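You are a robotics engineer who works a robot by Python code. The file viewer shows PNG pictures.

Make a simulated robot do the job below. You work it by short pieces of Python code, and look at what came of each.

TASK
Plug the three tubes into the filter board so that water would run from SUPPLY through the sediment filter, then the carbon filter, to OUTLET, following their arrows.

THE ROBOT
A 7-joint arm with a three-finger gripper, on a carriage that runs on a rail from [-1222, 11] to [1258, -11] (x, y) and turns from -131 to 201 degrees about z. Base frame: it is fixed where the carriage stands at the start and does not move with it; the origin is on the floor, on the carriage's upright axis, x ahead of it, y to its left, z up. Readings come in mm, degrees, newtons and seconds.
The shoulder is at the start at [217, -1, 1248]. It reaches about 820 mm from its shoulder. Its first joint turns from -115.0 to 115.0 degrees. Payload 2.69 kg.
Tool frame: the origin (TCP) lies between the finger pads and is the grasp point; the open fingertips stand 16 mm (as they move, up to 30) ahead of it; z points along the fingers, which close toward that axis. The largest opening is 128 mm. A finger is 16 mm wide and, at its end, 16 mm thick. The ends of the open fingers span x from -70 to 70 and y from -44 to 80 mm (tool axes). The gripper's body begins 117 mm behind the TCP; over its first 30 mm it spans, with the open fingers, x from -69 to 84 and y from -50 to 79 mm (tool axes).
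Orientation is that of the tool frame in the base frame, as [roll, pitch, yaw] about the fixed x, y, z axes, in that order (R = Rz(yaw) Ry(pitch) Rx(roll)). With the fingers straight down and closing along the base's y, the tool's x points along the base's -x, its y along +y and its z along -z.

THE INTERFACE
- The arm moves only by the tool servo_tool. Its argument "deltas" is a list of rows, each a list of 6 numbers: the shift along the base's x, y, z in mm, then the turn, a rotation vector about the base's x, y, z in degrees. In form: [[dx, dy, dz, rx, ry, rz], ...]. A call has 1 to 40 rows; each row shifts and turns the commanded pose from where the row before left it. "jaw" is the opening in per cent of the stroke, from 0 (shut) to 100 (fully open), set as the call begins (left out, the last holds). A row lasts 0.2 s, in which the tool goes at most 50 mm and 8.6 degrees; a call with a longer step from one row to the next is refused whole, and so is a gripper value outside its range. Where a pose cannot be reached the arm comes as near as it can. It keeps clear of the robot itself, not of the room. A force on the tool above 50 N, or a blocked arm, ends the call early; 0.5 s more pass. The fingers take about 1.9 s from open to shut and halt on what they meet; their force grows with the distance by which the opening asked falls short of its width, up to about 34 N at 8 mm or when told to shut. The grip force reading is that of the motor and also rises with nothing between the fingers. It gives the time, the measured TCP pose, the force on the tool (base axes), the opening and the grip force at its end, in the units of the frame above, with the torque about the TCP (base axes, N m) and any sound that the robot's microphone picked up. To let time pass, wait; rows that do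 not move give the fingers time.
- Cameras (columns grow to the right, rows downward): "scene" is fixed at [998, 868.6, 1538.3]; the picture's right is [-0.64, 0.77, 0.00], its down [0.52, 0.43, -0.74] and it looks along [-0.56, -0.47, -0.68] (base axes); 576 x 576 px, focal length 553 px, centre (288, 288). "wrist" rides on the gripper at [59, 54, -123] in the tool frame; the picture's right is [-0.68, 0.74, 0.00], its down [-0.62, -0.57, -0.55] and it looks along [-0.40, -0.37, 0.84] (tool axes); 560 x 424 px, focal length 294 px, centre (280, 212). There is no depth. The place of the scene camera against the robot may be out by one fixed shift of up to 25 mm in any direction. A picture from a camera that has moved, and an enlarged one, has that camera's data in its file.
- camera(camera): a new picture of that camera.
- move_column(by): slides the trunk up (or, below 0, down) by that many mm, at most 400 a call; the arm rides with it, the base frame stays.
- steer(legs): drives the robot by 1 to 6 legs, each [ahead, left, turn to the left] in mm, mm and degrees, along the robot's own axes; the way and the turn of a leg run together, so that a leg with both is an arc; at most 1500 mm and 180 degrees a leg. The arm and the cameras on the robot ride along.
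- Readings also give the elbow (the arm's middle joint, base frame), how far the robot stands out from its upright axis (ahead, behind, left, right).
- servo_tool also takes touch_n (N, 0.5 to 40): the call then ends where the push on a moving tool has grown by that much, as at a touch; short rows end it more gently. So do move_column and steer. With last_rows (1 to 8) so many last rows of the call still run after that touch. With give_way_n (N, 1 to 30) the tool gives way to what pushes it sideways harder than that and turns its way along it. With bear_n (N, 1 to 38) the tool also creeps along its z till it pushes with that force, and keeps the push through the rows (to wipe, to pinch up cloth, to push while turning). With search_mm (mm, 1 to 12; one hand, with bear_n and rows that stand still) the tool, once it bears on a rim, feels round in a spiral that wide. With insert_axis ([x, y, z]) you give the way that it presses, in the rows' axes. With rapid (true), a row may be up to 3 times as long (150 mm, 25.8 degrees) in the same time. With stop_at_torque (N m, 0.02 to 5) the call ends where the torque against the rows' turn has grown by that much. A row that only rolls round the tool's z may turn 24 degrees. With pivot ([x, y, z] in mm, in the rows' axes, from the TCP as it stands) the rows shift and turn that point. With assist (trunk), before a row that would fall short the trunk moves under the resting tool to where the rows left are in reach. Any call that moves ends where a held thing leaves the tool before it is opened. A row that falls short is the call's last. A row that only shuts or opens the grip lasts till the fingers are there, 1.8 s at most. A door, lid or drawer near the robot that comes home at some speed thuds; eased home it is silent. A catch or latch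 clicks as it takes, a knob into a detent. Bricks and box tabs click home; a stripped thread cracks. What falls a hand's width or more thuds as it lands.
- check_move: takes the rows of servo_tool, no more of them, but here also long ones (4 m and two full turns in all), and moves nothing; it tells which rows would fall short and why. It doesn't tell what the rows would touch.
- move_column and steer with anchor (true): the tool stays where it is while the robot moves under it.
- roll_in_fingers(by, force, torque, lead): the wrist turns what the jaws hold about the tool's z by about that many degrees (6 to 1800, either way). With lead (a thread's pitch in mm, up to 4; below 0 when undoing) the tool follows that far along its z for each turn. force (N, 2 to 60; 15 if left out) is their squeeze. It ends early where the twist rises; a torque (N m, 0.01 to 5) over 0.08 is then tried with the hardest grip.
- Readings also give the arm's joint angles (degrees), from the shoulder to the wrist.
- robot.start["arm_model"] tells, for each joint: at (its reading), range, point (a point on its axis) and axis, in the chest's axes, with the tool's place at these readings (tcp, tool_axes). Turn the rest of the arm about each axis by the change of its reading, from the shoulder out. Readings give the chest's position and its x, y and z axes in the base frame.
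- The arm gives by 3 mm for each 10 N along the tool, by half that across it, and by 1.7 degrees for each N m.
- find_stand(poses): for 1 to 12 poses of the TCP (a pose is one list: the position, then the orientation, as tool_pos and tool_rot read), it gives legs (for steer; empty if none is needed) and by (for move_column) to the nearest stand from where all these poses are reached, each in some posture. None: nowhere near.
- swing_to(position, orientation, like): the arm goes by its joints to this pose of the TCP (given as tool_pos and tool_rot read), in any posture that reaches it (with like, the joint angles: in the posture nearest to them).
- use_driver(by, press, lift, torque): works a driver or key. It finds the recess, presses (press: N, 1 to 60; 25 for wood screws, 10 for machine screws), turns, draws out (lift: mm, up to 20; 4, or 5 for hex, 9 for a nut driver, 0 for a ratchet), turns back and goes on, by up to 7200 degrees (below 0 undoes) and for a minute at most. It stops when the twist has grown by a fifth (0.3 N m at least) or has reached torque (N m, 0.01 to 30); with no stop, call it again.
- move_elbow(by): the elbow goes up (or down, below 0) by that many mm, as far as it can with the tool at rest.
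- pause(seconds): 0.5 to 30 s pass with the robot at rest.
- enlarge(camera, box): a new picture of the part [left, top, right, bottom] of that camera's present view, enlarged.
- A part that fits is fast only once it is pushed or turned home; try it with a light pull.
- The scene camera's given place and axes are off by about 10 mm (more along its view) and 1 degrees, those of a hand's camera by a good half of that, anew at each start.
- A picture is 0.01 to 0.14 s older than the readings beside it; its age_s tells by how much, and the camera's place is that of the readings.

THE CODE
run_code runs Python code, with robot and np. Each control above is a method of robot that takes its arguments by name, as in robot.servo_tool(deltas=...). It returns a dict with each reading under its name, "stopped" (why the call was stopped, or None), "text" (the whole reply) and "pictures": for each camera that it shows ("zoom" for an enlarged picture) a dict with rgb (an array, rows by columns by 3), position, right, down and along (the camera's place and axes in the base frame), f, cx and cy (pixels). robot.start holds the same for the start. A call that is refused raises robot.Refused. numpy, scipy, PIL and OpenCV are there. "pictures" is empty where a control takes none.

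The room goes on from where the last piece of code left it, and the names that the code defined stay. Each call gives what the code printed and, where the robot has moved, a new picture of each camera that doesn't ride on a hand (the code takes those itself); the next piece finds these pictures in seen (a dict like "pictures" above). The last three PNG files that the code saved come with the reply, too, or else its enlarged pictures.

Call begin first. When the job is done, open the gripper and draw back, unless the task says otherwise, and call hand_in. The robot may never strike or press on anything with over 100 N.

Request:
begin()

```text
The code runs in /workdir/runs/start0.
clock: 0.0
tool_pos: [560.8, -11.1, 1173.2]
tool_rot: [180.0, 0.0, -180.0]
contact_force: [0.2, -0.8, -0.1]
moment: [0.04, 0.03, 0.02]
finger_gap: 128.2
gripper_force: 0.1
joint angles: [0.2, 1.4, 18.0, 99.6, -20.5, 73.4, -22.1]
elbow: [339.7, -2.9, 1528.2]
trunk travel left (down, up): [-885.0, 105.0]
robot x, y, heading: [-2.3, -0.0, 0.0]
stands out: [1469.0, 1433.0, 243.0, 218.0]
chest position: [-0.7, 0.1, 1268.3]
chest axes: [[1.0, 0.0, 0.0], [0.0, 1.0, 0.0], [0.0, 0.0, 1.0]]
at 0 s; pictures: scene
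```

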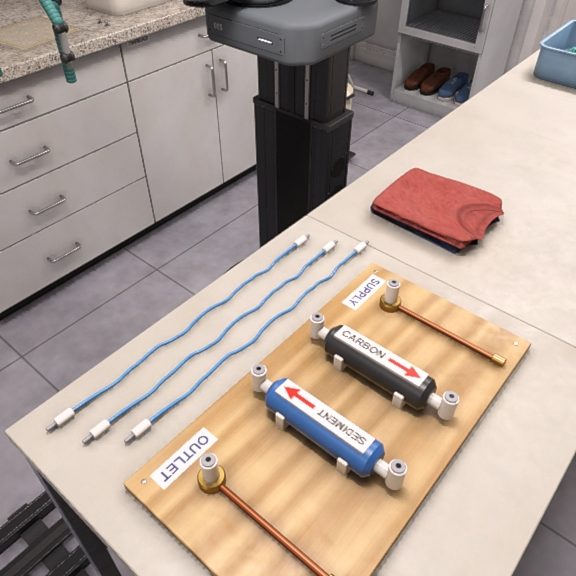

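```python
import pprint
s=robot.start
for k,v in s.items():
    if k!='pictures': print(k, ':', v)
for k,v in s['pictures'].items():
    print(k,{a:b for a,b in v.items() if a!='rgb'})
from PIL import Image
w=robot.camera(camera='wrist')
print(w['text'])
print({a:b for a,b in w['pictures']['wrist'].items() if a!='rgb'})
Image.fromarray(w['pictures']['wrist']['rgb']).save('w.png')
z=robot.enlarge(camera='scene',box=[20,200,400,500])
Image.fromarray(z['pictures']['zoom']['rgb']).save('z.png')
z=robot.enlarge(camera='scene',box=[220,230,560,570])
Image.fromarray(z['pictures']['zoom']['rgb']).save('z2.png')
```

```text
stopped : None
text : clock: 0.0
tool_pos: [560.8, -11.1, 1173.2]
tool_rot: [180.0, 0.0, -180.0]
contact_force: [0.2, -0.8, -0.1]
moment: [0.04, 0.03, 0.02]
finger_gap: 128.2
gripper_force: 0.1
joint angles: [0.2, 1.4, 18.0, 99.6, -20.5, 73.4, -22.1]
elbow: [339.7, -2.9, 1528.2]
trunk travel left (down, up): [-885.0, 105.0]
robot x, y, heading: [-2.3, -0.0, 0.0]
stands out: [1469.0, 1433.0, 243.0, 218.0]
chest position: [-0.7, 0.1, 1268.3]
chest axes: [[1.0, 0.0, 0.0], [0.0, 1.0, 0.0], [0.0, 0.0, 1.0]]
clock : 0.0
tool_pos : [560.8, -11.1, 1173.2]
tool_rot : [180.0, 0.0, -180.0]
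contact_force : [0.2, -0.8, -0.1]
moment : [0.04, 0.03, 0.02]
finger_gap : 128.2
gripper_force : 0.1
joint angles : [0.2, 1.4, 18.0, 99.6, -20.5, 73.4, -22.1]
elbow : [339.7, -2.9, 1528.2]
trunk travel left (down, up) : [-885.0, 105.0]
robot x, y, heading : [-2.3, -0.0, 0.0]
stands out : [1469.0, 1433.0, 243.0, 218.0]
chest position : [-0.7, 0.1, 1268.3]
chest axes : [[1.0, 0.0, 0.0], [0.0, 1.0, 0.0], [0.0, 0.0, 1.0]]
arm_model : {'at': [0.24, 1.45, 17.99, 99.64, -20.45, 73.44, -22.14], 'range': [[-112.0, 112.0], [-135.0, 135.0], [-18.0, 155.0], [2.0, 147.0], [-164.0, 164.0], [-164.0, 164.0], [-172.0, 172.0]], 'point': [[60.0, 0.0, -100.0], [217.0, -0.7, -20.0], [217.0, -0.7, 0.0], [339.1, -4.3, 262.3], [421.4, -6.7, 258.8], [561.8, -10.8, 185.3], [561.8, -10.8, 115.3]], 'axis': [[0.0, 0.0, -1.0], [0.0, 0.0, -1.0], [0.0295, 0.9996, 0.0], [0.0295, 0.9996, 0.0], [0.8855, -0.0261, -0.4638], [0.3266, 0.8021, -0.5001], [0.0001, 0.0001, -1.0]], 'slides': [False, False, False, False, False, False, False], 'tcp': [561.8, -10.8, -94.7], 'tool_axes': [[-1.0, 0.0001, -0.0001], [0.0002, 1.0, 0.0001], [0.0001, 0.0001, -1.0]]}
scene {'position': array([ 998. ,  868.6, 1538.3]), 'right': array([-0.6427,  0.7661,  0.    ]), 'down': array([ 0.5182,  0.4348, -0.7365]), 'along': array([-0.5642, -0.4733, -0.6765]), 'f': 552.6, 'cx': 288.0, 'cy': 288.0, 'age_s': 0.022}
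wrist {'position': array([ 501.4,   43.8, 1296. ]), 'right': array([6.764e-01, 7.366e-01, 7.000e-04]), 'down': array([ 0.6155, -0.5659,  0.5487]), 'along': array([ 0.4045, -0.3707, -0.8361]), 'f': 294.1, 'cx': 280.0, 'cy': 212.0, 'age_s': 0.033}
taken
{'position': array([ 501.4,   43.8, 1296. ]), 'right': array([6.764e-01, 7.366e-01, 7.000e-04]), 'down': array([ 0.6155, -0.5659,  0.5487]), 'along': array([ 0.4045, -0.3707, -0.8361]), 'f': 294.1, 'cx': 280.0, 'cy': 212.0, 'age_s': 0.033}
at 0 s; pictures: w.png, z.png, z2.png
```

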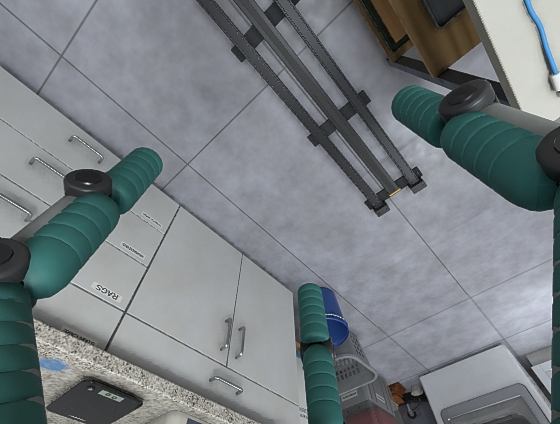

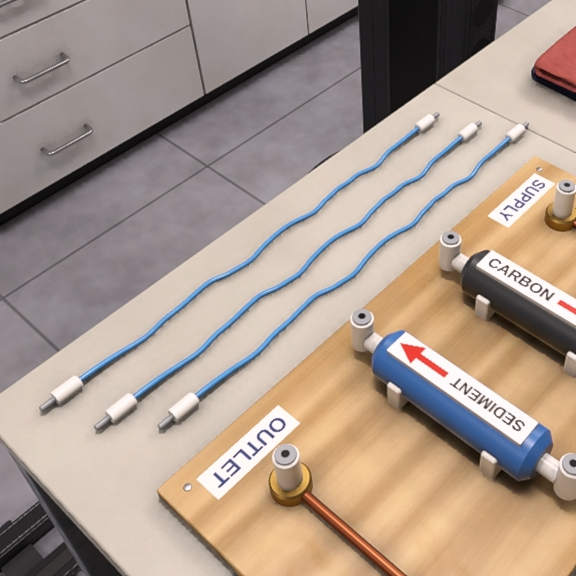

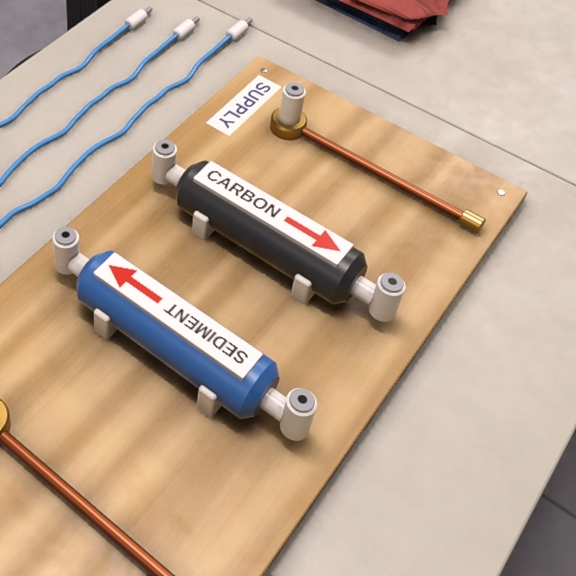

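```python
import numpy as np, cv2
from scipy.spatial.transform import Rotation as Rot
np.set_printoptions(precision=1,suppress=True,linewidth=160)
def ray(p,u,v):
    d=np.array(p['along'])+np.array(p['right'])*(u-p['cx'])/p['f']+np.array(p['down'])*(v-p['cy'])/p['f']
    return np.array(p['position'],float),d/np.linalg.norm(d)
def onz(p,u,v,z):
    o,d=ray(p,u,v); return o+d*(z-o[2])/d[2]
def proj(p,X):
    r=np.array(X,float)-p['position']; z=r@p['along']
    return np.array([p['cx']+p['f']*(r@p['right'])/z,p['cy']+p['f']*(r@p['down'])/z])
S0=robot.start['pictures']['scene']
pts={'supply':(393,284),'carbL':(317,317),'carbR':(451,396),'sedL':(259,369),'sedR':(398,466),'outlet':(209,460),
't1a':(63,419),'t2a':(98,431),'t3a':(140,430),'t1b':(301,241),'t2b':(330,247),'t3b':(361,248),'corner':(6,431),'edge':(308,215)}
for z in (750,850,950):
    print(z)
    for k,(u,v) in pts.items(): print('  ',k,onz(S0,u,v,z))
```

```text
750
   supply [187.5 480.  750. ]
   carbL [368.9 416.4 750. ]
   carbR [371.1 712.6 750. ]
   sedL [541.3 416.6 750. ]
   sedR [544.9 712.7 750. ]
   outlet [727.3 479.1 750. ]
   t1a [831.6 236.8 750. ]
   t2a [807.9 301.1 750. ]
   t3a [762.3 352.6 750. ]
   t1b [197.5 236.5 750. ]
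   t2b [172.1 301.5 750. ]
   t3b [129.5 358.1 750. ]
   corner [905.2 185.2 750. ]
   edge [105.3 184.  750. ]
850
   supply [290.3 529.3 850. ]
   carbL [448.7 473.7 850. ]
   carbR [450.6 732.4 850. ]
   sedL [599.2 474.  850. ]
   sedR [602.4 732.4 850. ]
   outlet [761.6 528.5 850. ]
   t1a [852.7 316.9 850. ]
   t2a [832.  373.1 850. ]
   t3a [792.2 418.  850. ]
   t1b [299.  316.6 850. ]
   t2b [276.9 373.5 850. ]
   t3b [239.6 422.9 850. ]
   corner [916.9 271.9 850. ]
   edge [218.5 270.8 850. ]
950
   supply [393.1 578.6 950. ]
   carbL [528.5 531.1 950. ]
   carbR [530.1 752.2 950. ]
   sedL [657.1 531.3 950. ]
   sedR [659.8 752.2 950. ]
   outlet [796.  577.9 950. ]
   t1a [873.8 397.1 950. ]
   t2a [856.1 445.1 950. ]
   t3a [822.1 483.5 950. ]
   t1b [400.6 396.8 950. ]
   t2b [381.7 445.4 950. ]
   t3b [349.8 487.6 950. ]
   corner [928.7 358.6 950. ]
   edge [331.8 357.7 950. ]
at 0 s; pictures: none, as the robot has not moved
```

```python
def show(r):
    print(r['text'])
r=robot.steer(legs=[[500,0,0],[0,0,90]])
show(r)
w=robot.camera(camera='wrist')['pictures']['wrist']
Image.fromarray(w['rgb']).save('w.png')
W=[w]
```

```text
clock: 6.6
tool_pos: [526.3, 555.8, 1173.2]
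tool_rot: [-179.9, 0.0, -91.5]
contact_force: [-0.3, 1.0, -0.1]
moment: [-0.02, -0.02, 0.01]
finger_gap: 128.2
gripper_force: 0.1
joint angles: [0.2, 1.4, 18.0, 99.6, -20.6, 73.5, -22.0]
elbow: [511.8, 335.9, 1531.1]
trunk travel left (down, up): [-885.0, 105.0]
robot x, y, heading: [499.7, -0.2, 88.5]
stands out: [642.0, 218.0, 1935.0, 969.0]
chest position: [499.9, -5.2, 1269.0]
chest axes: [[0.0257, 0.9997, 0.0001], [-0.9997, 0.0257, -0.0003], [-0.0003, -0.0001, 1.0]]
at 7 s; pictures: scene, w.png
```

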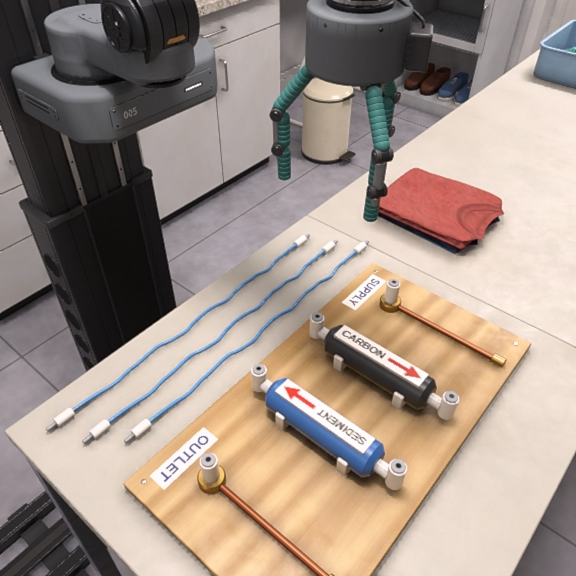

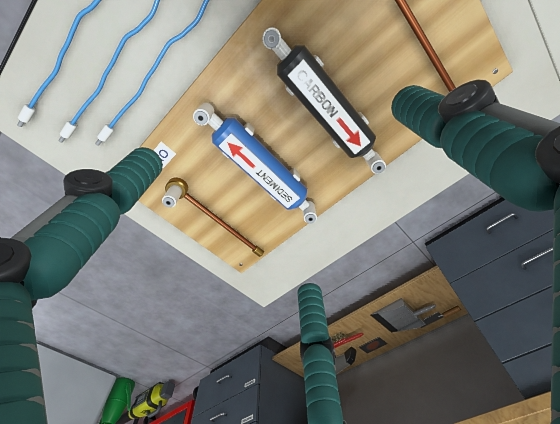

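```python
def tri(obs):
    A=np.zeros((3,3));b=np.zeros(3)
    for p,u,v in obs:
        o,d=ray(p,u,v);M=np.eye(3)-np.outer(d,d);A+=M;b+=M@o
    X=np.linalg.solve(A,b)
    return X,[np.linalg.norm(np.cross(X-ray(p,u,v)[0],ray(p,u,v)[1])) for p,u,v in obs]
wp={'carbL':(272,38),'carbR':(379,168),'sedL':(201,116),'sedR':(310,218),'outlet':(169,201),'t1a':(26,114),'t2a':(68,130),'t3a':(105,133)}
for k in wp: print(k,tri([(S0,*pts[k]),(w,*wp[k])]))
r=robot.servo_tool(deltas=[[0,0,0,0,0,0]]*2,jaw=10)
show(r)
r=robot.pause(seconds=1.5);print(r['finger_gap'])
w2=robot.camera(camera='wrist')['pictures']['wrist']
Image.fromarray(w2['rgb']).save('w.png')
z=robot.enlarge(camera='scene',box=[240,40,460,260])
Image.fromarray(z['pictures']['zoom']['rgb']).save('z.png')
z=robot.enlarge(camera='wrist',box=[0,80,140,186])
Image.fromarray(z['pictures']['zoom']['rgb']).save('z2.png')
print({a:b for a,b in z['pictures']['zoom'].items() if a!='rgb'},z['pictures']['zoom']['rgb'].shape)
```

```text
carbL (array([490.5, 504.8, 903. ]), [np.float64(0.8306543707253037), np.float64(0.8306543707251395)])
carbR (array([490.5, 738.2, 894.6]), [np.float64(4.879962978379815), np.float64(4.879962978379745)])
sedL (array([624.1, 501.6, 894.6]), [np.float64(2.1697007815888365), np.float64(2.169700781588912)])
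sedR (array([626.9, 737.6, 888.4]), [np.float64(3.310968327133173), np.float64(3.3109683271330117)])
outlet (array([773.6, 549.3, 887.5]), [np.float64(2.374403130010843), np.float64(2.3744031300109874)])
t1a (array([847.1, 306.5, 828.4]), [np.float64(5.6840322107288594), np.float64(5.684032210728755)])
t2a (array([825.2, 363.4, 827.4]), [np.float64(5.747417163924824), np.float64(5.747417163924719)])
t3a (array([784.6, 409. , 828.8]), [np.float64(4.449999944543843), np.float64(4.449999944543766)])
clock: 8.5
tool_pos: [527.5, 557.6, 1173.4]
tool_rot: [-179.9, 0.0, -91.5]
contact_force: [-0.2, -0.3, 0.7]
mean force: [-0.14, -0.16, 0.06]
moment: [0.01, -0.02, 0.02]
finger_gap: 12.8
gripper_force: 0.1
joint angles: [0.2, 1.4, 18.0, 99.7, -20.5, 73.4, -22.1]
elbow: [511.8, 335.9, 1531.1]
joints allow a turn about the tool's z of: [210.0, -160.0]
trunk travel left (down, up): [-885.0, 105.0]
robot x, y, heading: [499.7, -0.2, 88.5]
stands out: [631.0, 218.0, 1935.0, 969.0]
chest position: [500.2, -5.1, 1269.0]
chest axes: [[0.0266, 0.9996, 0.0], [-0.9996, 0.0266, 0.0], [0.0, 0.0, 1.0]]
12.8
{'position': array([ 471.1,  498.6, 1294.5]), 'right': array([-0.7,  0.7, -0. ]), 'down': array([0.6, 0.6, 0.5]), 'along': array([ 0.4,  0.4, -0.8]), 'f': 1176.3, 'cx': 1120.0, 'cy': 528.0, 'age_s': 0.046} (424, 560, 3)
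at 10 s; pictures: scene, w.png, z.png, z2.png
```

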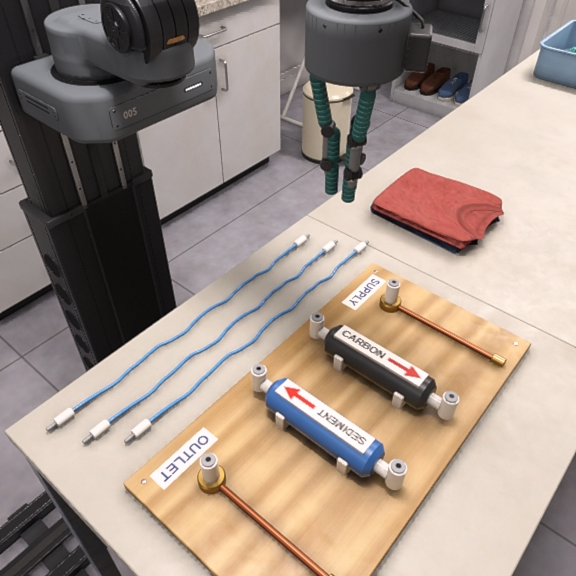

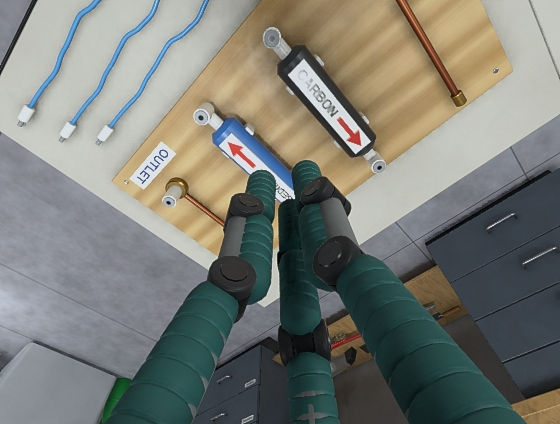

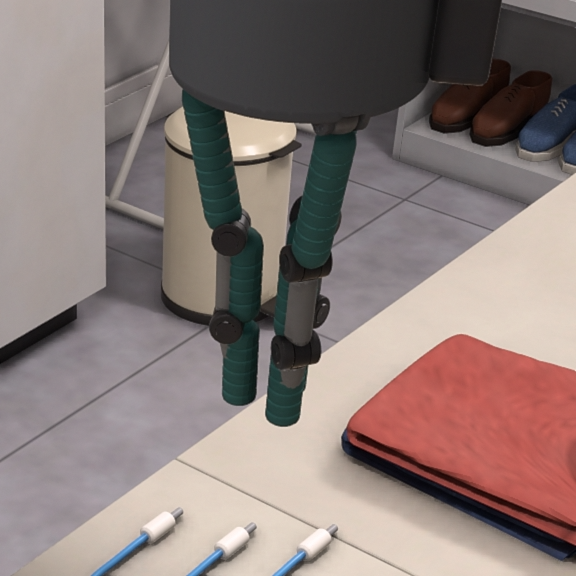

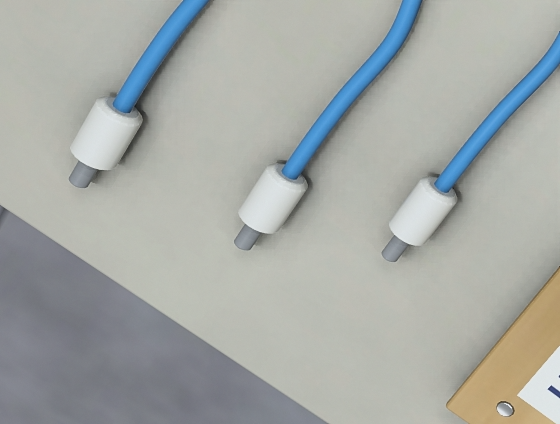

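```python
import pickle,time
ST={}
def upd(r):
    if 'tool_pos' in r:
        ST['p']=np.array(r['tool_pos'],float); ST['R']=Rot.from_euler('xyz',r['tool_rot'],degrees=True).as_matrix(); ST['r']=r
    return r
def brief(r):
    print('t',r.get('clock'),'pos',r['tool_pos'],'rot',r['tool_rot'],'F',r['contact_force'],'M',r.get('moment'),'gap',r['finger_gap'],'gf',r['gripper_force'],'stop',r['stopped'])
    print('   q',r.get('joint angles'))
    known=('clock','tool_pos','tool_rot','contact_force','mean force','moment','finger_gap','gripper_force','joint angles','elbow','joints allow','trunk travel','robot x','stands out','chest ')
    for l in r['text'].split('\n'):
        if not l.startswith(known): print('   !',l)
def now():
    return upd(robot.pause(seconds=0.5))
def rows_to(p0,R0,p1,R1,v=30,w=6,nmin=1):
    dp=np.array(p1,float)-p0; rv=Rot.from_matrix(R1@R0.T).as_rotvec(degrees=True)
    n=int(max(nmin,np.ceil(np.linalg.norm(dp)/v),np.ceil(np.linalg.norm(rv)/w)))
    return [list(map(float,np.r_[dp/n,rv/n]))]*n
def goto(p,R=None,v=30,w=6,jaw=None,quiet=False,check=True,**kw):
    if R is None: R=ST['R']
    rows=rows_to(ST['p'],ST['R'],p,R,v,w)
    while rows:
        ch,rows=rows[:40],rows[40:]
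        a=dict(deltas=ch,**kw)
        if jaw is not None: a['jaw']=jaw
        r=upd(robot.servo_tool(**a))
        if r['stopped']: break
    if not quiet or r['stopped']: brief(r)
    return r
def Rdown(yaw): return Rot.from_euler('xyz',[180,0,yaw],degrees=True).as_matrix()
def eul(R): return list(map(float,Rot.from_matrix(R).as_euler('xyz',degrees=True)))
PICS=[]
def snap(name='w.png',box=None):
    if box is None: p=robot.camera(camera='wrist')['pictures']['wrist']
    else: p=robot.enlarge(camera='wrist',box=[int(b) for b in box])['pictures']['zoom']
    p=dict(p);p['tp']=ST['p'].copy();p['tR']=ST['R'].copy()
    PICS.append(p)
    if name: Image.fromarray(p['rgb']).save(name)
    return p
def szoom(box,name='s.png'):
    p=robot.enlarge(camera='scene',box=[int(b) for b in box])['pictures']['zoom']
    if name: Image.fromarray(p['rgb']).save(name)
    return p
r=now()
print(r.keys())
r=goto([760,400,980],Rdown(-90),jaw=100)
r=now();brief(r)
p=snap()
print(p['tR'].T@(p['position']-p['tp']), [np.round(p['tR'].T@p[k],4).tolist() for k in('right','down','along')])
```

```text
dict_keys(['stopped', 'text', 'clock', 'tool_pos', 'tool_rot', 'contact_force', 'mean force', 'moment', 'finger_gap', 'gripper_force', 'joint angles', 'elbow', 'trunk travel left (down, up)', 'robot x, y, heading', 'stands out', 'chest position', 'chest axes', 'pictures'])
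t 13.5 pos [758.3, 397.8, 981.8] rot [-179.9, 0.1, -89.9] F [-0.6, -0.2, 0.2] M [0.06, -0.03, 0.0] gap 127.7 gf 0.0 stop None
   q [26.9, 13.2, 35.1, 134.2, -2.9, 12.2, -45.0]
t 14.0 pos [758.5, 398.1, 981.4] rot [-180.0, 0.0, -90.0] F [-0.3, -0.8, -0.3] M [0.0, -0.04, 0.03] gap 127.7 gf 0.1 stop None
   q [26.8, 13.2, 35.3, 134.0, -3.1, 12.4, -44.7]
[  60.7   55.6 -120.8] [[-0.676, 0.7369, 0.0007], [-0.6152, -0.564, -0.5509], [-0.4056, -0.3727, 0.8346]]
at 14 s; pictures: scene, w.png
```

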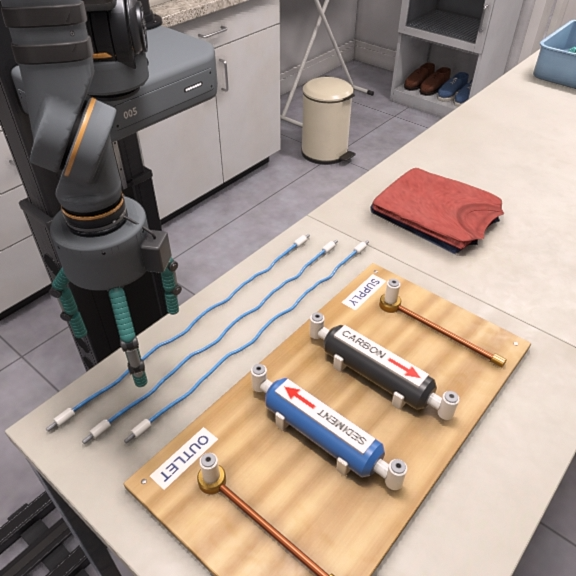

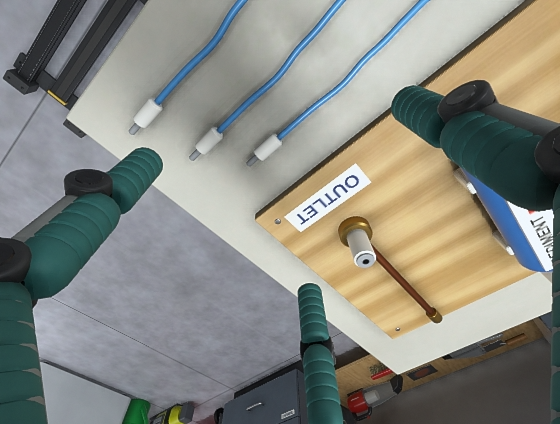

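```python
for i in range(3):
    r=now();print(r['tool_pos'],r['tool_rot'],r['chest position'],r['joint angles'])
    c=robot.camera(camera='wrist');print(c.keys()) if i==0 else 0
    p=c['pictures']['wrist']
    print(p['position'],ST['R'].T@(p['position']-ST['p']),[np.round(ST['R'].T@p[k],4).tolist() for k in('right','down','along')])
pa=snap('a.png',[220,115,314,186])
pb=snap('b.png',[315,208,409,279])
```

```text
[758.5, 398.1, 981.4] [-180.0, 0.0, -90.0] [500.2, -5.1, 1269.0] [26.8, 13.2, 35.2, 134.0, -3.1, 12.4, -44.6]
dict_keys(['stopped', 'text', 'taken', 'pictures'])
[ 703.   337.4 1102.2] [  60.7   55.5 -120.8] [[-0.676, 0.7368, 0.0005], [-0.6152, -0.564, -0.5509], [-0.4057, -0.3727, 0.8346]]
[758.6, 398.1, 981.4] [-180.0, 0.0, -90.0] [500.2, -5.1, 1269.0] [26.8, 13.2, 35.2, 134.0, -3.1, 12.4, -44.6]
[ 703.1  337.4 1102.2] [  60.7   55.5 -120.8] [[-0.6761, 0.7368, 0.0005], [-0.6151, -0.5641, -0.5508], [-0.4055, -0.3726, 0.8347]]
[758.6, 398.1, 981.4] [-180.0, 0.0, -90.0] [500.2, -5.1, 1269.0] [26.8, 13.2, 35.2, 134.0, -3.1, 12.4, -44.7]
[ 703.1  337.4 1102.2] [  60.7   55.5 -120.8] [[-0.6761, 0.7368, 0.0005], [-0.6152, -0.5641, -0.5508], [-0.4055, -0.3726, 0.8347]]
at 16 s; pictures: scene, a.png, b.png
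```

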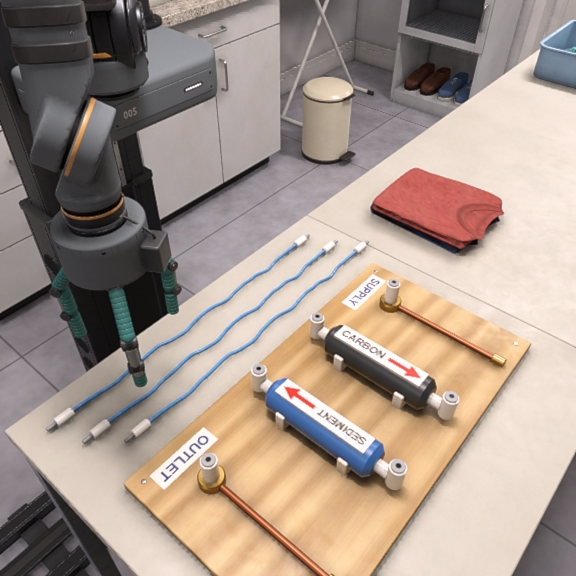

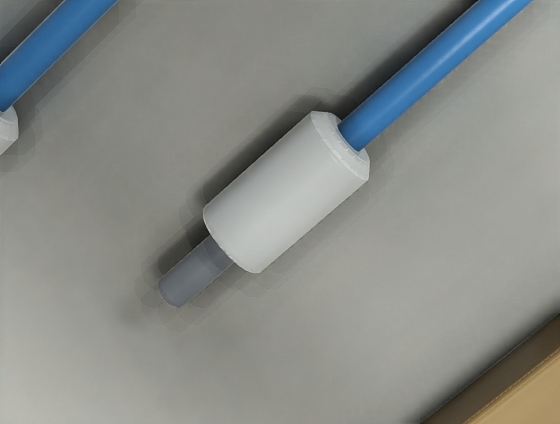

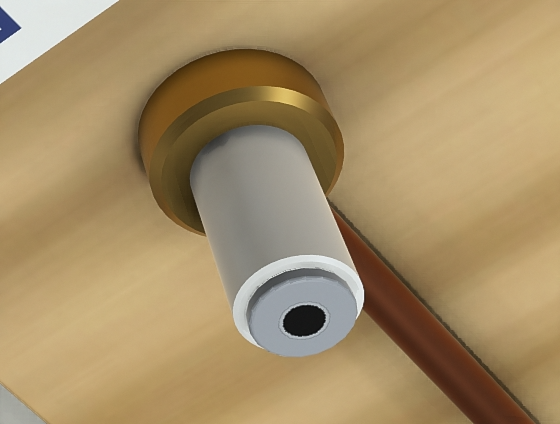

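```python
from scipy import ndimage as ndi
def zoom_at(X,name=None,size=(94,71),p0=None):
    if p0 is None: p0=snap(None)
    u,v=proj(p0,X)
    if not(5<u<555 and 5<v<419) or (np.array(X)-p0['position'])@p0['along']<20: return None
    l=int(np.clip(u-size[0]/2,0,560-size[0]));t=int(np.clip(v-size[1]/2,0,424-size[1]))
    return snap(name,[l,t,l+size[0],t+size[1]])
def find_hole(p,X):
    g=p['rgb'].astype(float).mean(2); g=ndi.gaussian_filter(g,1)
    u,v=proj(p,X); d=np.linalg.norm(np.array(X)-p['position']); rp=3.4*p['f']/d
    lab,n=ndi.label(g<70); best=None
    for i in range(1,n+1):
        m=lab==i;a=m.sum()
        if not(0.3*np.pi*rp**2<a<2.0*np.pi*rp**2): continue
        ring=ndi.binary_dilation(m,iterations=int(rp*0.6)+2)&~ndi.binary_dilation(m,iterations=3)
        col=p['rgb'][ring].astype(float)
        if np.percentile(g[ring],3)<85 or abs(col[:,0].mean()-col[:,2].mean())>35: continue
        ys,xs=np.nonzero(m)
        if xs.min()==0 or ys.min()==0 or xs.max()==g.shape[1]-1 or ys.max()==g.shape[0]-1: continue
        c=np.array([xs.mean()+.5,ys.mean()+.5]);e=np.linalg.norm(c-[u,v])
        if e<25*p['f']/d and(best is None or e<best[0]): best=(e,c,2*np.sqrt(np.linalg.eigvalsh(np.cov(xs,ys))))
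    return None if best is None else best[1:]
PORT={'supply':np.array([345,553,890.]),'carbL':np.array([490,505,893.]),'carbR':np.array([490,738,893.]),'sedL':np.array([625,503,893.]),'sedR':np.array([627,738,893.]),'outlet':np.array([773,549,888.])}
OBS=[]
def observe(keys=None,maxd=420):
    now();p0=snap('w.png');out=[]
    for k in keys or PORT:
        if np.linalg.norm(PORT[k]-p0['position'])>maxd: continue
        p=zoom_at(PORT[k],p0=p0)
        if p is None: continue
        h=find_hole(p,PORT[k])
        if h is not None:
            OBS.append((k,p,h[0],h[1]));out.append(k)
    print(ST['p'],np.round(eul(ST['R']),1),'camoff',ST['R'].T@(p0['position']-ST['p']),out)
observe()
for P,yaw in [([760,540,980],-90),([700,540,980],-135),([700,560,980],-180),([700,560,980],-45)]:
    goto(P,Rdown(yaw),quiet=True);observe()
for k in PORT:
    o=[(p,*c) for kk,p,c,e in OBS if kk==k]
    if len(o)>1: X,e=tri(o);print(k,X,np.array(e))
```

```text
[758.6 398.1 981.4] [180.   0. -90.] camoff [  60.7   55.5 -120.8] ['outlet']
[760.1 540.1 979.7] [-180.     0.1  -90.2] camoff [  59.4   54.  -121.2] ['outlet']
[701.6 541.  979.5] [ 179.8   -0.1 -134.9] camoff [  58.3   54.6 -123. ] ['outlet']
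[699.  560.7 980.7] [-179.8   -0.1 -180. ] camoff [  60.6   53.8 -123.4] ['sedL', 'outlet']
[698.5 561.6 980.2] [-179.8   -0.1  -45.2] camoff [  59.9   54.5 -121.3] ['carbR', 'sedL', 'sedR', 'outlet']
sedL [631.  505.  876.4] [1.5 1.5]
outlet [781.3 554.6 876. ] [1.4 0.1 2.4 1.4 2.3]
at 29 s; pictures: scene, w.png
```

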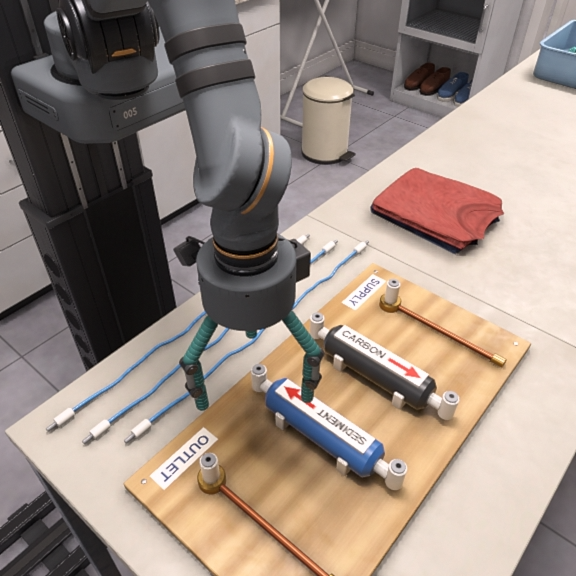

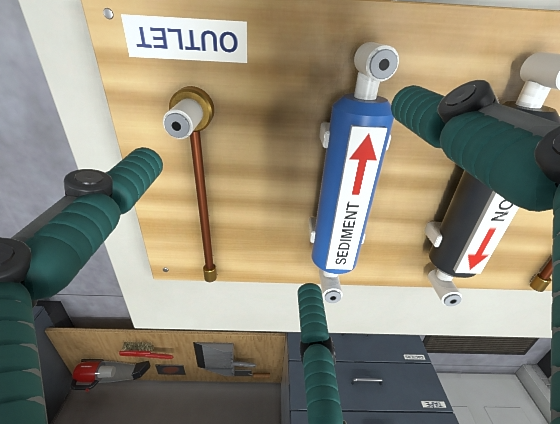

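```python
PORT={'supply':np.array([345,555,876.]),'carbL':np.array([490,505,876.]),'carbR':np.array([490,745,876.]),'sedL':np.array([631,505,876.]),'sedR':np.array([632,745,876.]),'outlet':np.array([781,555,876.])}
for P,yaw in [([620,700,970],-45),([560,700,970],-90),([560,720,970],-150),([560,720,970],0),([540,540,970],0),([420,540,970],0),([400,560,970],60),([400,560,970],-45),([420,540,970],-110),([560,500,970],-90),([560,500,970],-160)]:
    r=goto(P,Rdown(yaw),quiet=True);observe(maxd=360)
for k in PORT:
    o=[(p,*c) for kk,p,c,e in OBS if kk==k]
    if len(o)>1: X,e=tri(o);print(k,X,np.array(e))
```

```text
[620.9 697.4 969.9] [179.7   0.2 -44.9] camoff [  58.9   53.6 -122.8] ['carbR', 'sedR']
[560.3 701.7 969.4] [-179.8    0.   -90.1] camoff [  59.5   53.9 -123.4] ['carbR', 'sedR']
[560.2 719.1 970.5] [ 179.9    0.  -149.7] camoff [  59.2   53.8 -122.6] ['sedR']
[560.2 719.7 969.5] [180.    0.    0.1] camoff [  58.7   54.1 -123.3] ['carbR', 'sedR']
[539.3 541.1 970.2] [-180.     0.1    0. ] camoff [  58.9   55.  -123.6] ['carbL', 'carbR']
[421.7 539.  970.3] [-180.    -0.1    0. ] camoff [  57.9   54.1 -122.9] ['supply']
[398.8 561.  971.3] [-179.9    0.    59.7] camoff [  56.9   54.1 -121.9] ['supply']
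[401.5 558.6 968.7] [180.   -0.2 -44.9] camoff [  58.8   55.  -122.9] ['supply', 'carbL', 'carbR']
[418.7 539.3 969.3] [-180.     0.2 -110.1] camoff [  59.9   54.3 -123.4] ['supply', 'carbL', 'carbR']
[561.4 499.5 970.2] [-179.7    0.   -90.1] camoff [  60.2   54.5 -123. ] ['carbL', 'sedL']
[559.4 499.4 970.2] [ 179.7   -0.1 -159.8] camoff [  60.3   54.1 -123.6] ['sedL']
supply [341.6 555.4 877.6] [0.5 2.5 0.6 2.3]
carbL [490.3 505.5 876.2] [1.8 0.5 1.5 0.8]
carbR [492.2 745.3 876. ] [1.2 0.8 1.6 1.6 0.9 1.1 0.8]
sedL [631.1 505.4 876.7] [1.4 1.7 1.  1.3]
sedR [632.4 744.  877.7] [1.6 0.2 1.4 2.5 2. ]
outlet [781.3 554.6 876. ] [1.4 0.1 2.4 1.4 2.3]
at 62 s; pictures: scene, w.png
```

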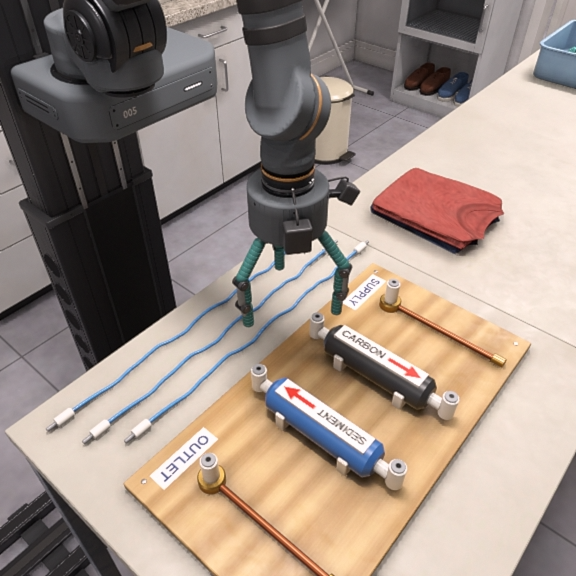

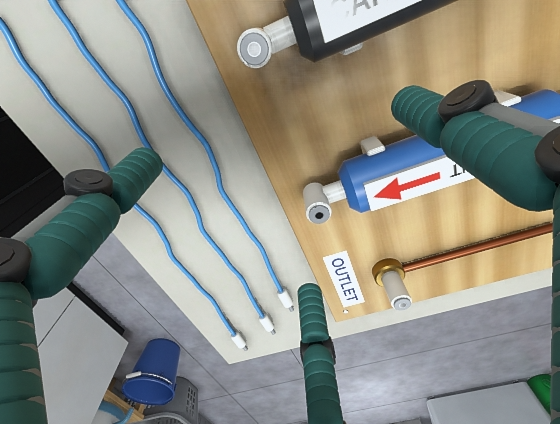

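```python
from scipy.optimize import least_squares
keys=list(PORT)
def camR(p): 
    M=np.c_[p['right'],p['down'],p['along']];u,s,vt=np.linalg.svd(M);return u@vt
offs=np.array([p['tR'].T@(p['position']-p['tp']) for k,p,c,e in OBS]);C0=offs.mean(0);print(C0,offs.std(0))
RC0=Rot.from_matrix([p['tR'].T@camR(p) for k,p,c,e in OBS]);RCm=RC0.mean().as_matrix()
print(np.round((RC0*RC0.mean().inv()).as_rotvec(degrees=True).std(0),3).tolist())
def campose(p,x,mode):
    if mode==0:
        R=camR(p);o=p['position']+R@RCm.T@x[:3]
    else:
        R=p['tR']@RCm;o=p['tp']+p['tR']@(C0+x[:3])
    return o,R@Rot.from_rotvec(x[3:6],degrees=True).as_matrix()
def res(x,mode,usef):
    out=[]
    for k,p,c,e in OBS:
        o,R=campose(p,x,mode);X=x[8+3*keys.index(k):][:3];q=R.T@(X-o)
        m=(c-[p['cx'],p['cy']])/p['f'];n=q[:2]/q[2]
        n=n*(1+usef*(x[6]+x[7]*(n@n)))
        out+=list((n-m)*q[2])
    return np.r_[out,x[6:8]*1e-3]
for mode in(0,1):
  for usef in (0,1):
    s=least_squares(res,np.r_[np.zeros(8),np.concatenate([PORT[k] for k in keys])],args=(mode,usef))
    print(mode,usef,'rms',np.sqrt(np.mean(s.fun[:-2]**2)),np.round(s.x[:8],3).tolist());print(s.x[8:].reshape(-1,3))
```

```text
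[  59.4   54.3 -122.7] [0.9 0.5 0.9]
[0.066, 0.067, 0.067]
0 0 rms 0.43040828684131843 [3.233, -2.629, 48.368, -0.095, 0.428, 0.311, 0.0, 0.0]
[[342.1 556.4 827.8]
 [491.8 504.9 827.5]
 [494.2 745.4 828.3]
 [631.3 504.2 827.9]
 [634.  743.4 829.5]
 [782.2 553.2 827.7]]
0 1 rms 0.4215992146036983 [3.196, -3.048, 48.147, -0.064, 0.487, 0.331, -0.004, 0.011]
[[342.1 556.3 828.4]
 [491.8 505.  827.9]
 [494.2 745.4 828.7]
 [631.4 504.3 828.3]
 [633.9 743.4 830.1]
 [782.2 553.2 828.3]]
1 0 rms 0.4660586802751162 [1.768, -4.185, 13.896, 0.343, 0.463, 0.178, -0.0, -0.0]
[[342.4 557.1 859.8]
 [492.5 505.7 861.8]
 [494.  745.2 861.4]
 [632.  504.8 862.3]
 [633.8 743.8 862.6]
 [782.5 553.6 862. ]]
1 1 rms 0.4512282176859606 [2.733, -4.139, 10.548, 0.313, 0.591, 0.201, 0.001, 0.017]
[[342.4 557.1 862.2]
 [492.4 505.7 864.1]
 [493.9 745.2 863.7]
 [632.1 504.9 864.7]
 [633.8 743.7 865.3]
 [782.4 553.6 864.6]]
at 62 s; pictures: none, as the robot has not moved
```

```python
AM=robot.start['arm_model']
Q0=np.array(AM['at']);QR=np.array(AM['range']);QP=np.array(AM['point']);QA=np.array(AM['axis']);QA/=np.linalg.norm(QA,axis=1)[:,None]
def fk(q,cp=None,cR=None,pts=False):
    if cp is None: cp=np.array(ST['r']['chest position']);cR=np.array(ST['r']['chest axes']).T
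    R=cR.copy();t=np.array(cp,float);P=[]
    for i in range(7):
        P.append(R@QP[i]+t)
        Ri=Rot.from_rotvec(QA[i]*np.radians(q[i]-Q0[i])).as_matrix()
        t=t+R@(QP[i]-Ri@QP[i]);R=R@Ri
    p=R@AM['tcp']+t;Rt=R@np.array(AM['tool_axes']).T
    return (p,Rt,np.array(P)) if pts else (p,Rt)
print(fk(ST['r']['joint angles'],pts=True),ST['p'],ST['R'])
def Rg(a,n,th=45,roll=0):
    a=np.array(a,float);a/=np.linalg.norm(a);n=np.array(n,float);n=n-a*(a@n);n/=np.linalg.norm(n)
    c,s=np.cos(np.radians(th)),np.sin(np.radians(th))
    z=a*c-n*s;y=a*s+n*c;x=np.cross(y,z)
    return np.c_[x,y,z]@Rot.from_euler('z',roll,degrees=True).as_matrix()
def hv(h): return np.array([np.cos(np.radians(h)),np.sin(np.radians(h)),0])
def chk(p,R,v=60,w=12):
    rows=rows_to(ST['p'],ST['R'],p,R,v,w)
    r=robot.check_move(deltas=rows);print(r['text']);return r
for h in (0,180):
    R=Rg([0,0,-1],hv(h),45)
    print(h,eul(R));chk(PORT['sedL']+[0,0,90],R)
```

```text
(array([560.2, 500.1, 971. ]), array([[-0.9, -0.3, -0. ],
       [-0.3,  0.9,  0. ],
       [ 0. ,  0. , -1. ]]), array([[ 503.2,   56.6, 1169.7],
       [ 557.8,  203.8, 1249.7],
       [ 557.8,  203.8, 1269.7],
       [ 560.4,  412.5, 1470. ],
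       [ 561. ,  463.6, 1405.4],
       [ 561.4,  499.6, 1251. ],
       [ 561.1,  499.7, 1181. ]])) [559.4 499.4 970.2] [[-0.9 -0.3 -0. ]
 [-0.3  0.9  0. ]
 [ 0.   0.  -1. ]]
0 [-135.0, 0.0, 90.0]
every row is in reach
180 [-135.0, 0.0, -90.00000000000001]
every row is in reach
at 62 s; pictures: scene
```

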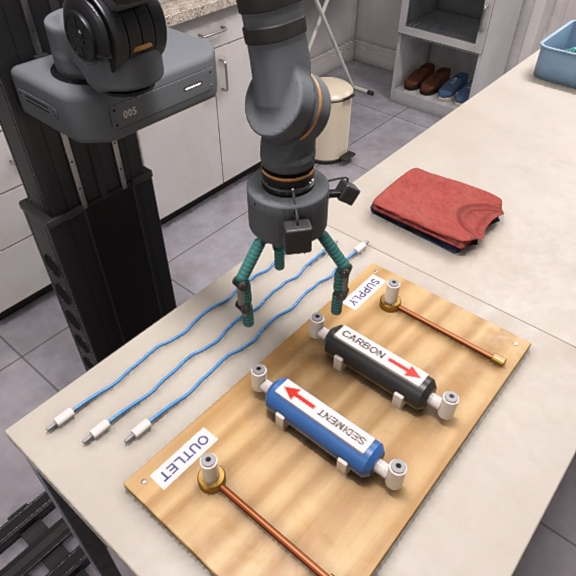

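```python
goto([600,560,1000],Rdown(-90),quiet=True)
for P,n,roll in [([620,540,960],180,0),([700,600,960],225,0),([600,700,960],270,-120),([560,600,970],330,120),([470,700,960],0,120),([400,560,960],0,120)]:
    R=Rg([0,0,-1],hv(n),45,roll)
    c=chk(P,R)
    if 'every row' not in c['text']: continue
    r=goto(P,R);observe(maxd=360)
```

```text
every row is in reach
t 66.6 pos [619.6, 542.4, 960.2] rot [-135.2, 0.3, -89.6] F [-1.2, -0.3, 0.7] M [0.02, 0.05, -0.01] gap 127.7 gf 0.1 stop None
   q [17.6, -40.6, 61.6, 104.0, -73.7, 60.2, 56.8]
[619.7 541.9 960.2] [-135.3    0.   -89.5] camoff [  61.1   56.4 -123.1] ['sedL', 'sedR', 'outlet']
every row is in reach
t 69.1 pos [700.5, 598.8, 957.6] rot [-134.9, -0.2, -45.3] F [0.2, 0.6, 0.4] M [0.02, 0.03, 0.01] gap 127.7 gf 0.2 stop None
   q [50.1, -64.1, 59.2, 117.2, -132.2, 50.5, 72.2]
[700.5 598.7 957.7] [-134.8    0.   -45.4] camoff [  57.3   54.3 -124.3] ['sedR']
every row is in reach
t 75.2 pos [599.6, 700.5, 962.6] rot [153.5, -37.4, 129.3] F [-0.3, 0.2, 0.5] M [-0.03, -0.02, -0.03] gap 127.7 gf 0.0 stop None
   q [75.2, -84.5, 62.2, 88.5, -164.6, 18.6, -48.6]
[599.6 700.3 962.4] [153.6 -37.6 129.2] camoff [  58.2   53.1 -123. ] ['carbR', 'sedR']
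would fall short: row 2, 3, 4, 5, 6, 7, 8, 9, 10, 11, 12, 13, 14 (row 2: the arm would meet the robot's body; short by 7.0 mm and 10.0 degrees; another posture of the arm reaches the last pose; with assist the robot looks for a place from which the rows are in reach)
every row is in reach
t 83.5 pos [467.2, 701.4, 959.6] rot [153.6, 37.7, -39.2] F [0.9, 0.2, -0.3] M [0.01, 0.0, 0.01] gap 127.7 gf 0.0 stop None
   q [13.2, -0.6, 82.6, 37.7, 16.6, 93.2, -119.0]
[467.3 701.4 959.7] [153.6  37.8 -39.1] camoff [  61.2   54.3 -122.5] ['carbR']
every row is in reach
t 85.7 pos [401.1, 558.4, 960.3] rot [153.9, 37.8, -39.1] F [-0.3, 0.6, 0.3] M [-0.02, 0.0, 0.0] gap 127.7 gf 0.1 stop None
   q [6.5, 4.0, 56.0, 108.5, 49.2, 58.2, -146.0]
[401.4 558.5 960. ] [153.5  37.8 -39.2] camoff [  60.9   54.3 -122.5] ['supply']
at 86 s; pictures: scene, w.png
```

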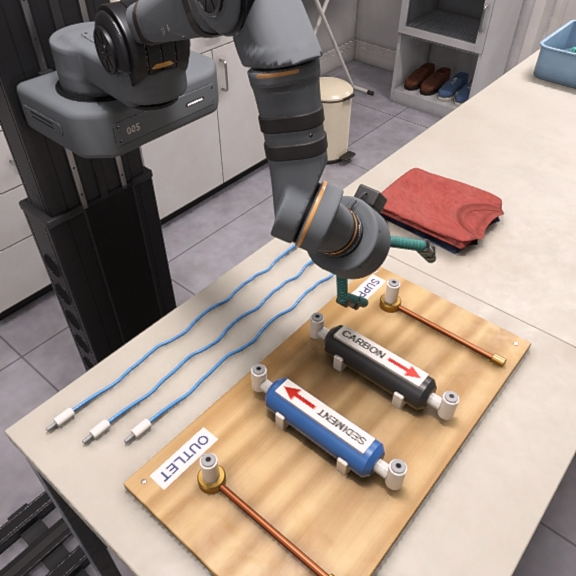

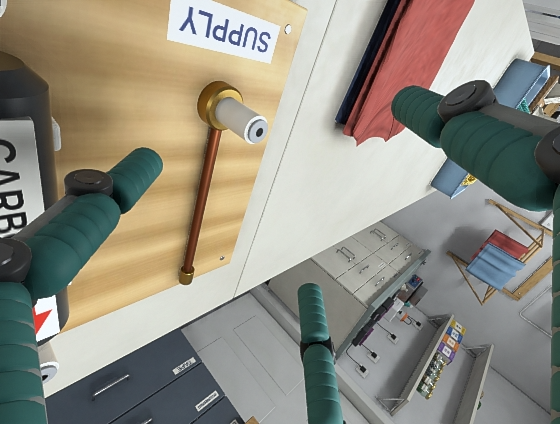

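```python
offs=np.array([p['tR'].T@(p['position']-p['tp']) for k,p,c,e in OBS]);C0=offs.mean(0);print(C0,offs.std(0))
SOL={}
for mode in(0,1):
  for usef in (0,1):
    s=least_squares(res,np.r_[np.zeros(8),np.concatenate([PORT[k] for k in keys])],args=(mode,usef))
    SOL[mode,usef]=s
    print(mode,usef,'rms',np.sqrt(np.mean(s.fun[:-2]**2)),np.round(s.x[:8],3).tolist());print(s.x[8:].reshape(-1,3))
for m in (0,1):print(SOL[m,0].fun[:-2].reshape(-1,2).T)
```

```text
[  59.5   54.4 -122.8] [1.1 0.8 0.8]
0 0 rms 0.5480839603902288 [2.447, -4.016, 4.23, 0.303, 0.465, 0.359, -0.0, -0.0]
[[342.1 556.4 870.8]
 [491.9 504.9 871. ]
 [494.3 745.5 870.6]
 [631.3 503.8 870.8]
 [634.4 743.8 871.6]
 [782.6 552.8 870.3]]
0 1 rms 0.545685262730834 [2.578, -4.163, 4.243, 0.301, 0.507, 0.371, -0.002, 0.006]
[[342.1 556.4 870.8]
 [491.9 504.9 870.9]
 [494.3 745.5 870.6]
 [631.3 503.8 870.8]
 [634.4 743.8 871.7]
 [782.5 552.8 870.3]]
1 0 rms 0.5613792002395792 [1.804, -4.667, 2.238, 0.428, 0.448, 0.296, -0.0, -0.0]
[[342.6 557.2 871.9]
 [492.6 505.6 873.2]
 [494.5 745.3 872.8]
 [631.9 504.6 873.3]
 [634.6 744.2 872.6]
 [782.9 553.4 872.6]]
1 1 rms 0.5386142367292317 [3.41, -4.349, 0.702, 0.356, 0.628, 0.325, 0.004, 0.021]
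[[342.5 557.1 871.7]
 [492.6 505.5 873.1]
 [494.4 745.4 872.4]
 [632.  504.5 873.1]
 [634.6 744.1 872.7]
 [782.9 553.4 872.7]]
[[-0.2  0.4 -1.   0.3  0.5 -0.3  0.1 -0.5 -0.9  0.4  0.3  0.   0.   0.4 -0.3 -0.4  0.3 -0.3  0.6 -0.4  0.7  0.6  0.8 -0.1  0.  -0.1 -0.1  0.8 -0.3  0.3 -0.8
   0.7  0.4 -0.8 -0.7 -0.7 -0.1]
 [ 0.3 -0.6 -1.1  0.9  0.3 -0.  -0.8  0.6 -0.2 -0.8 -0.7 -0.5 -0.3 -0.6 -0.6 -0.4 -0.4 -0.1 -0.7 -0.  -0.1  0.2  0.2  0.6  0.6  0.5 -0.  -0.1 -0.5  0.9  1.2
   1.  -0.7  0.2  0.3  1.   0.4]]
[[ 0.   0.5  0.8 -0.3  0.1 -0.1 -0.5 -0.7 -0.6  0.2 -0.  -0.4 -0.3  0.4 -0.1 -0.3  0.3 -0.4  0.3  0.5  1.2  1.1  1.4  0.2 -0.1  0.   0.1  0.9  0.  -0.3 -1.
  -0.2  0.5 -0.7 -0.7 -1.  -0.7]
 [-0.6 -0.3 -0.1 -0.   0.2 -0.5 -0.6 -0.9 -0.7 -0.1  0.1 -0.1  0.1 -0.8  0.3 -0.1 -0.9 -0.1  0.4 -0.2  0.2  0.3  0.2  0.8  1.3  1.3 -0.3 -0.1  0.1  0.3  0.1
   0.5  1.1  0.1  0.1 -0.7 -0.3]]
at 86 s; pictures: none, as the robot has not moved
```

```python
def campose(p,x,wt):
    Ra=camR(p)@RCm.T; Rb=p['tR']
    Rt=Rot.from_rotvec(Rot.from_matrix(Rb@Ra.T).as_rotvec()*wt).as_matrix()@Ra
    tp=(1-wt)*(p['position']-Ra@C0)+wt*p['tp']
    return tp+Rt@(C0+x[:3]),Rt@RCm@Rot.from_rotvec(x[3:6],degrees=True).as_matrix()
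for wt in(0.25,0.5,0.75):
    s=least_squares(res,np.r_[np.zeros(8),np.concatenate([PORT[k] for k in keys])],args=(wt,0))
    SOL[wt]=s
    print(wt,'rms',np.sqrt(np.mean(s.fun[:-2]**2)),np.round(s.x[:8],3).tolist());print(s.x[8:].reshape(-1,3))
XC=SOL[0.5].x[:8].copy()
for i,k in enumerate(keys): PORT[k]=SOL[0.5].x[8+3*i:11+3*i].copy()
def fix(p):
    o,R=campose(p,XC,0.5);q=dict(p);q.update(position=o,right=R[:,0],down=R[:,1],along=R[:,2])
    RC=RCm@Rot.from_rotvec(XC[3:6],degrees=True).as_matrix()
    q['tR']=R@RC.T;q['tp']=o-q['tR']@(C0+XC[:3]);q['raw']=p
    return q
_snap=snap
def snap(name='w.png',box=None): return fix(_snap(name,box))
def totool(p):
    q=dict(p);R=p['tR'];q.update(position=R.T@(p['position']-p['tp']),right=R.T@p['right'],down=R.T@p['down'],along=R.T@p['along']);return q
# go to view the -x plugs
goto([400,520,1020],quiet=True)
r=goto([300,400,960],Rdown(-45));now()
p=snap()
```

```text
0.25 rms 0.4834611368418316 [2.285, -4.181, 3.731, 0.334, 0.461, 0.343, -0.0, -0.0]
[[342.2 556.6 871.1]
 [492.1 505.1 871.5]
 [494.3 745.5 871.1]
 [631.4 504.  871.4]
 [634.5 743.9 871.9]
 [782.6 553.  870.9]]
0.5 rms 0.46258546984416055 [2.124, -4.344, 3.233, 0.366, 0.457, 0.328, 0.0, -0.0]
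[[342.3 556.8 871.4]
 [492.3 505.2 872.1]
 [494.4 745.4 871.7]
 [631.6 504.2 872. ]
 [634.5 744.  872.1]
 [782.7 553.1 871.5]]
0.75 rms 0.4910487858971367 [1.964, -4.506, 2.735, 0.397, 0.453, 0.312, 0.0, 0.0]
[[342.4 557.  871.6]
 [492.4 505.4 872.6]
 [494.4 745.4 872.3]
 [631.7 504.4 872.7]
 [634.5 744.1 872.3]
 [782.8 553.2 872. ]]
t 91.0 pos [302.5, 402.6, 958.9] rot [179.7, 0.3, -45.2] F [0.2, -0.1, -0.6] M [0.0, 0.0, 0.03] gap 127.7 gf 0.1 stop None
   q [-71.0, 59.6, 40.2, 127.7, -1.3, 13.8, -40.5]
at 92 s; pictures: scene, w.png
```

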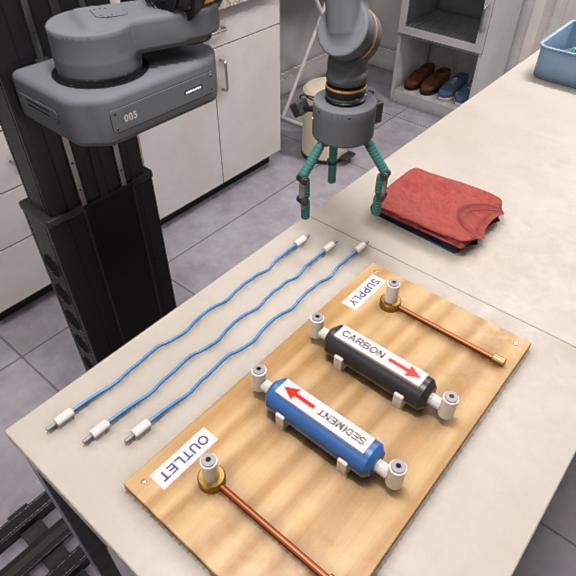

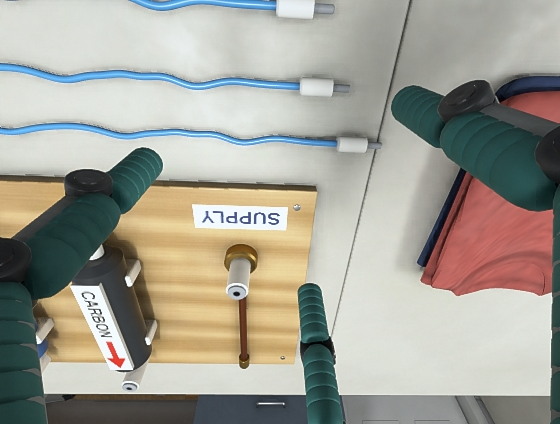

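```python
X=onz(p,352,144,820);print(X,onz(p,317,87,820),onz(p,296,8,820))
V=[]
V.append(zoom_at(X,'a.png',size=(120,91)))
goto([240,410,900],Rdown(-45),quiet=True);now()
V.append(zoom_at(X,'b.png',size=(140,106)))
goto([240,410,900],Rdown(-150),quiet=True);now()
V.append(zoom_at(X,'c.png',size=(140,106)))
```

```text
[236.7 414.1 820. ] [274.  366.7 820. ] [295. 314. 820.]
at 98 s; pictures: scene, a.png, b.png, c.png
```

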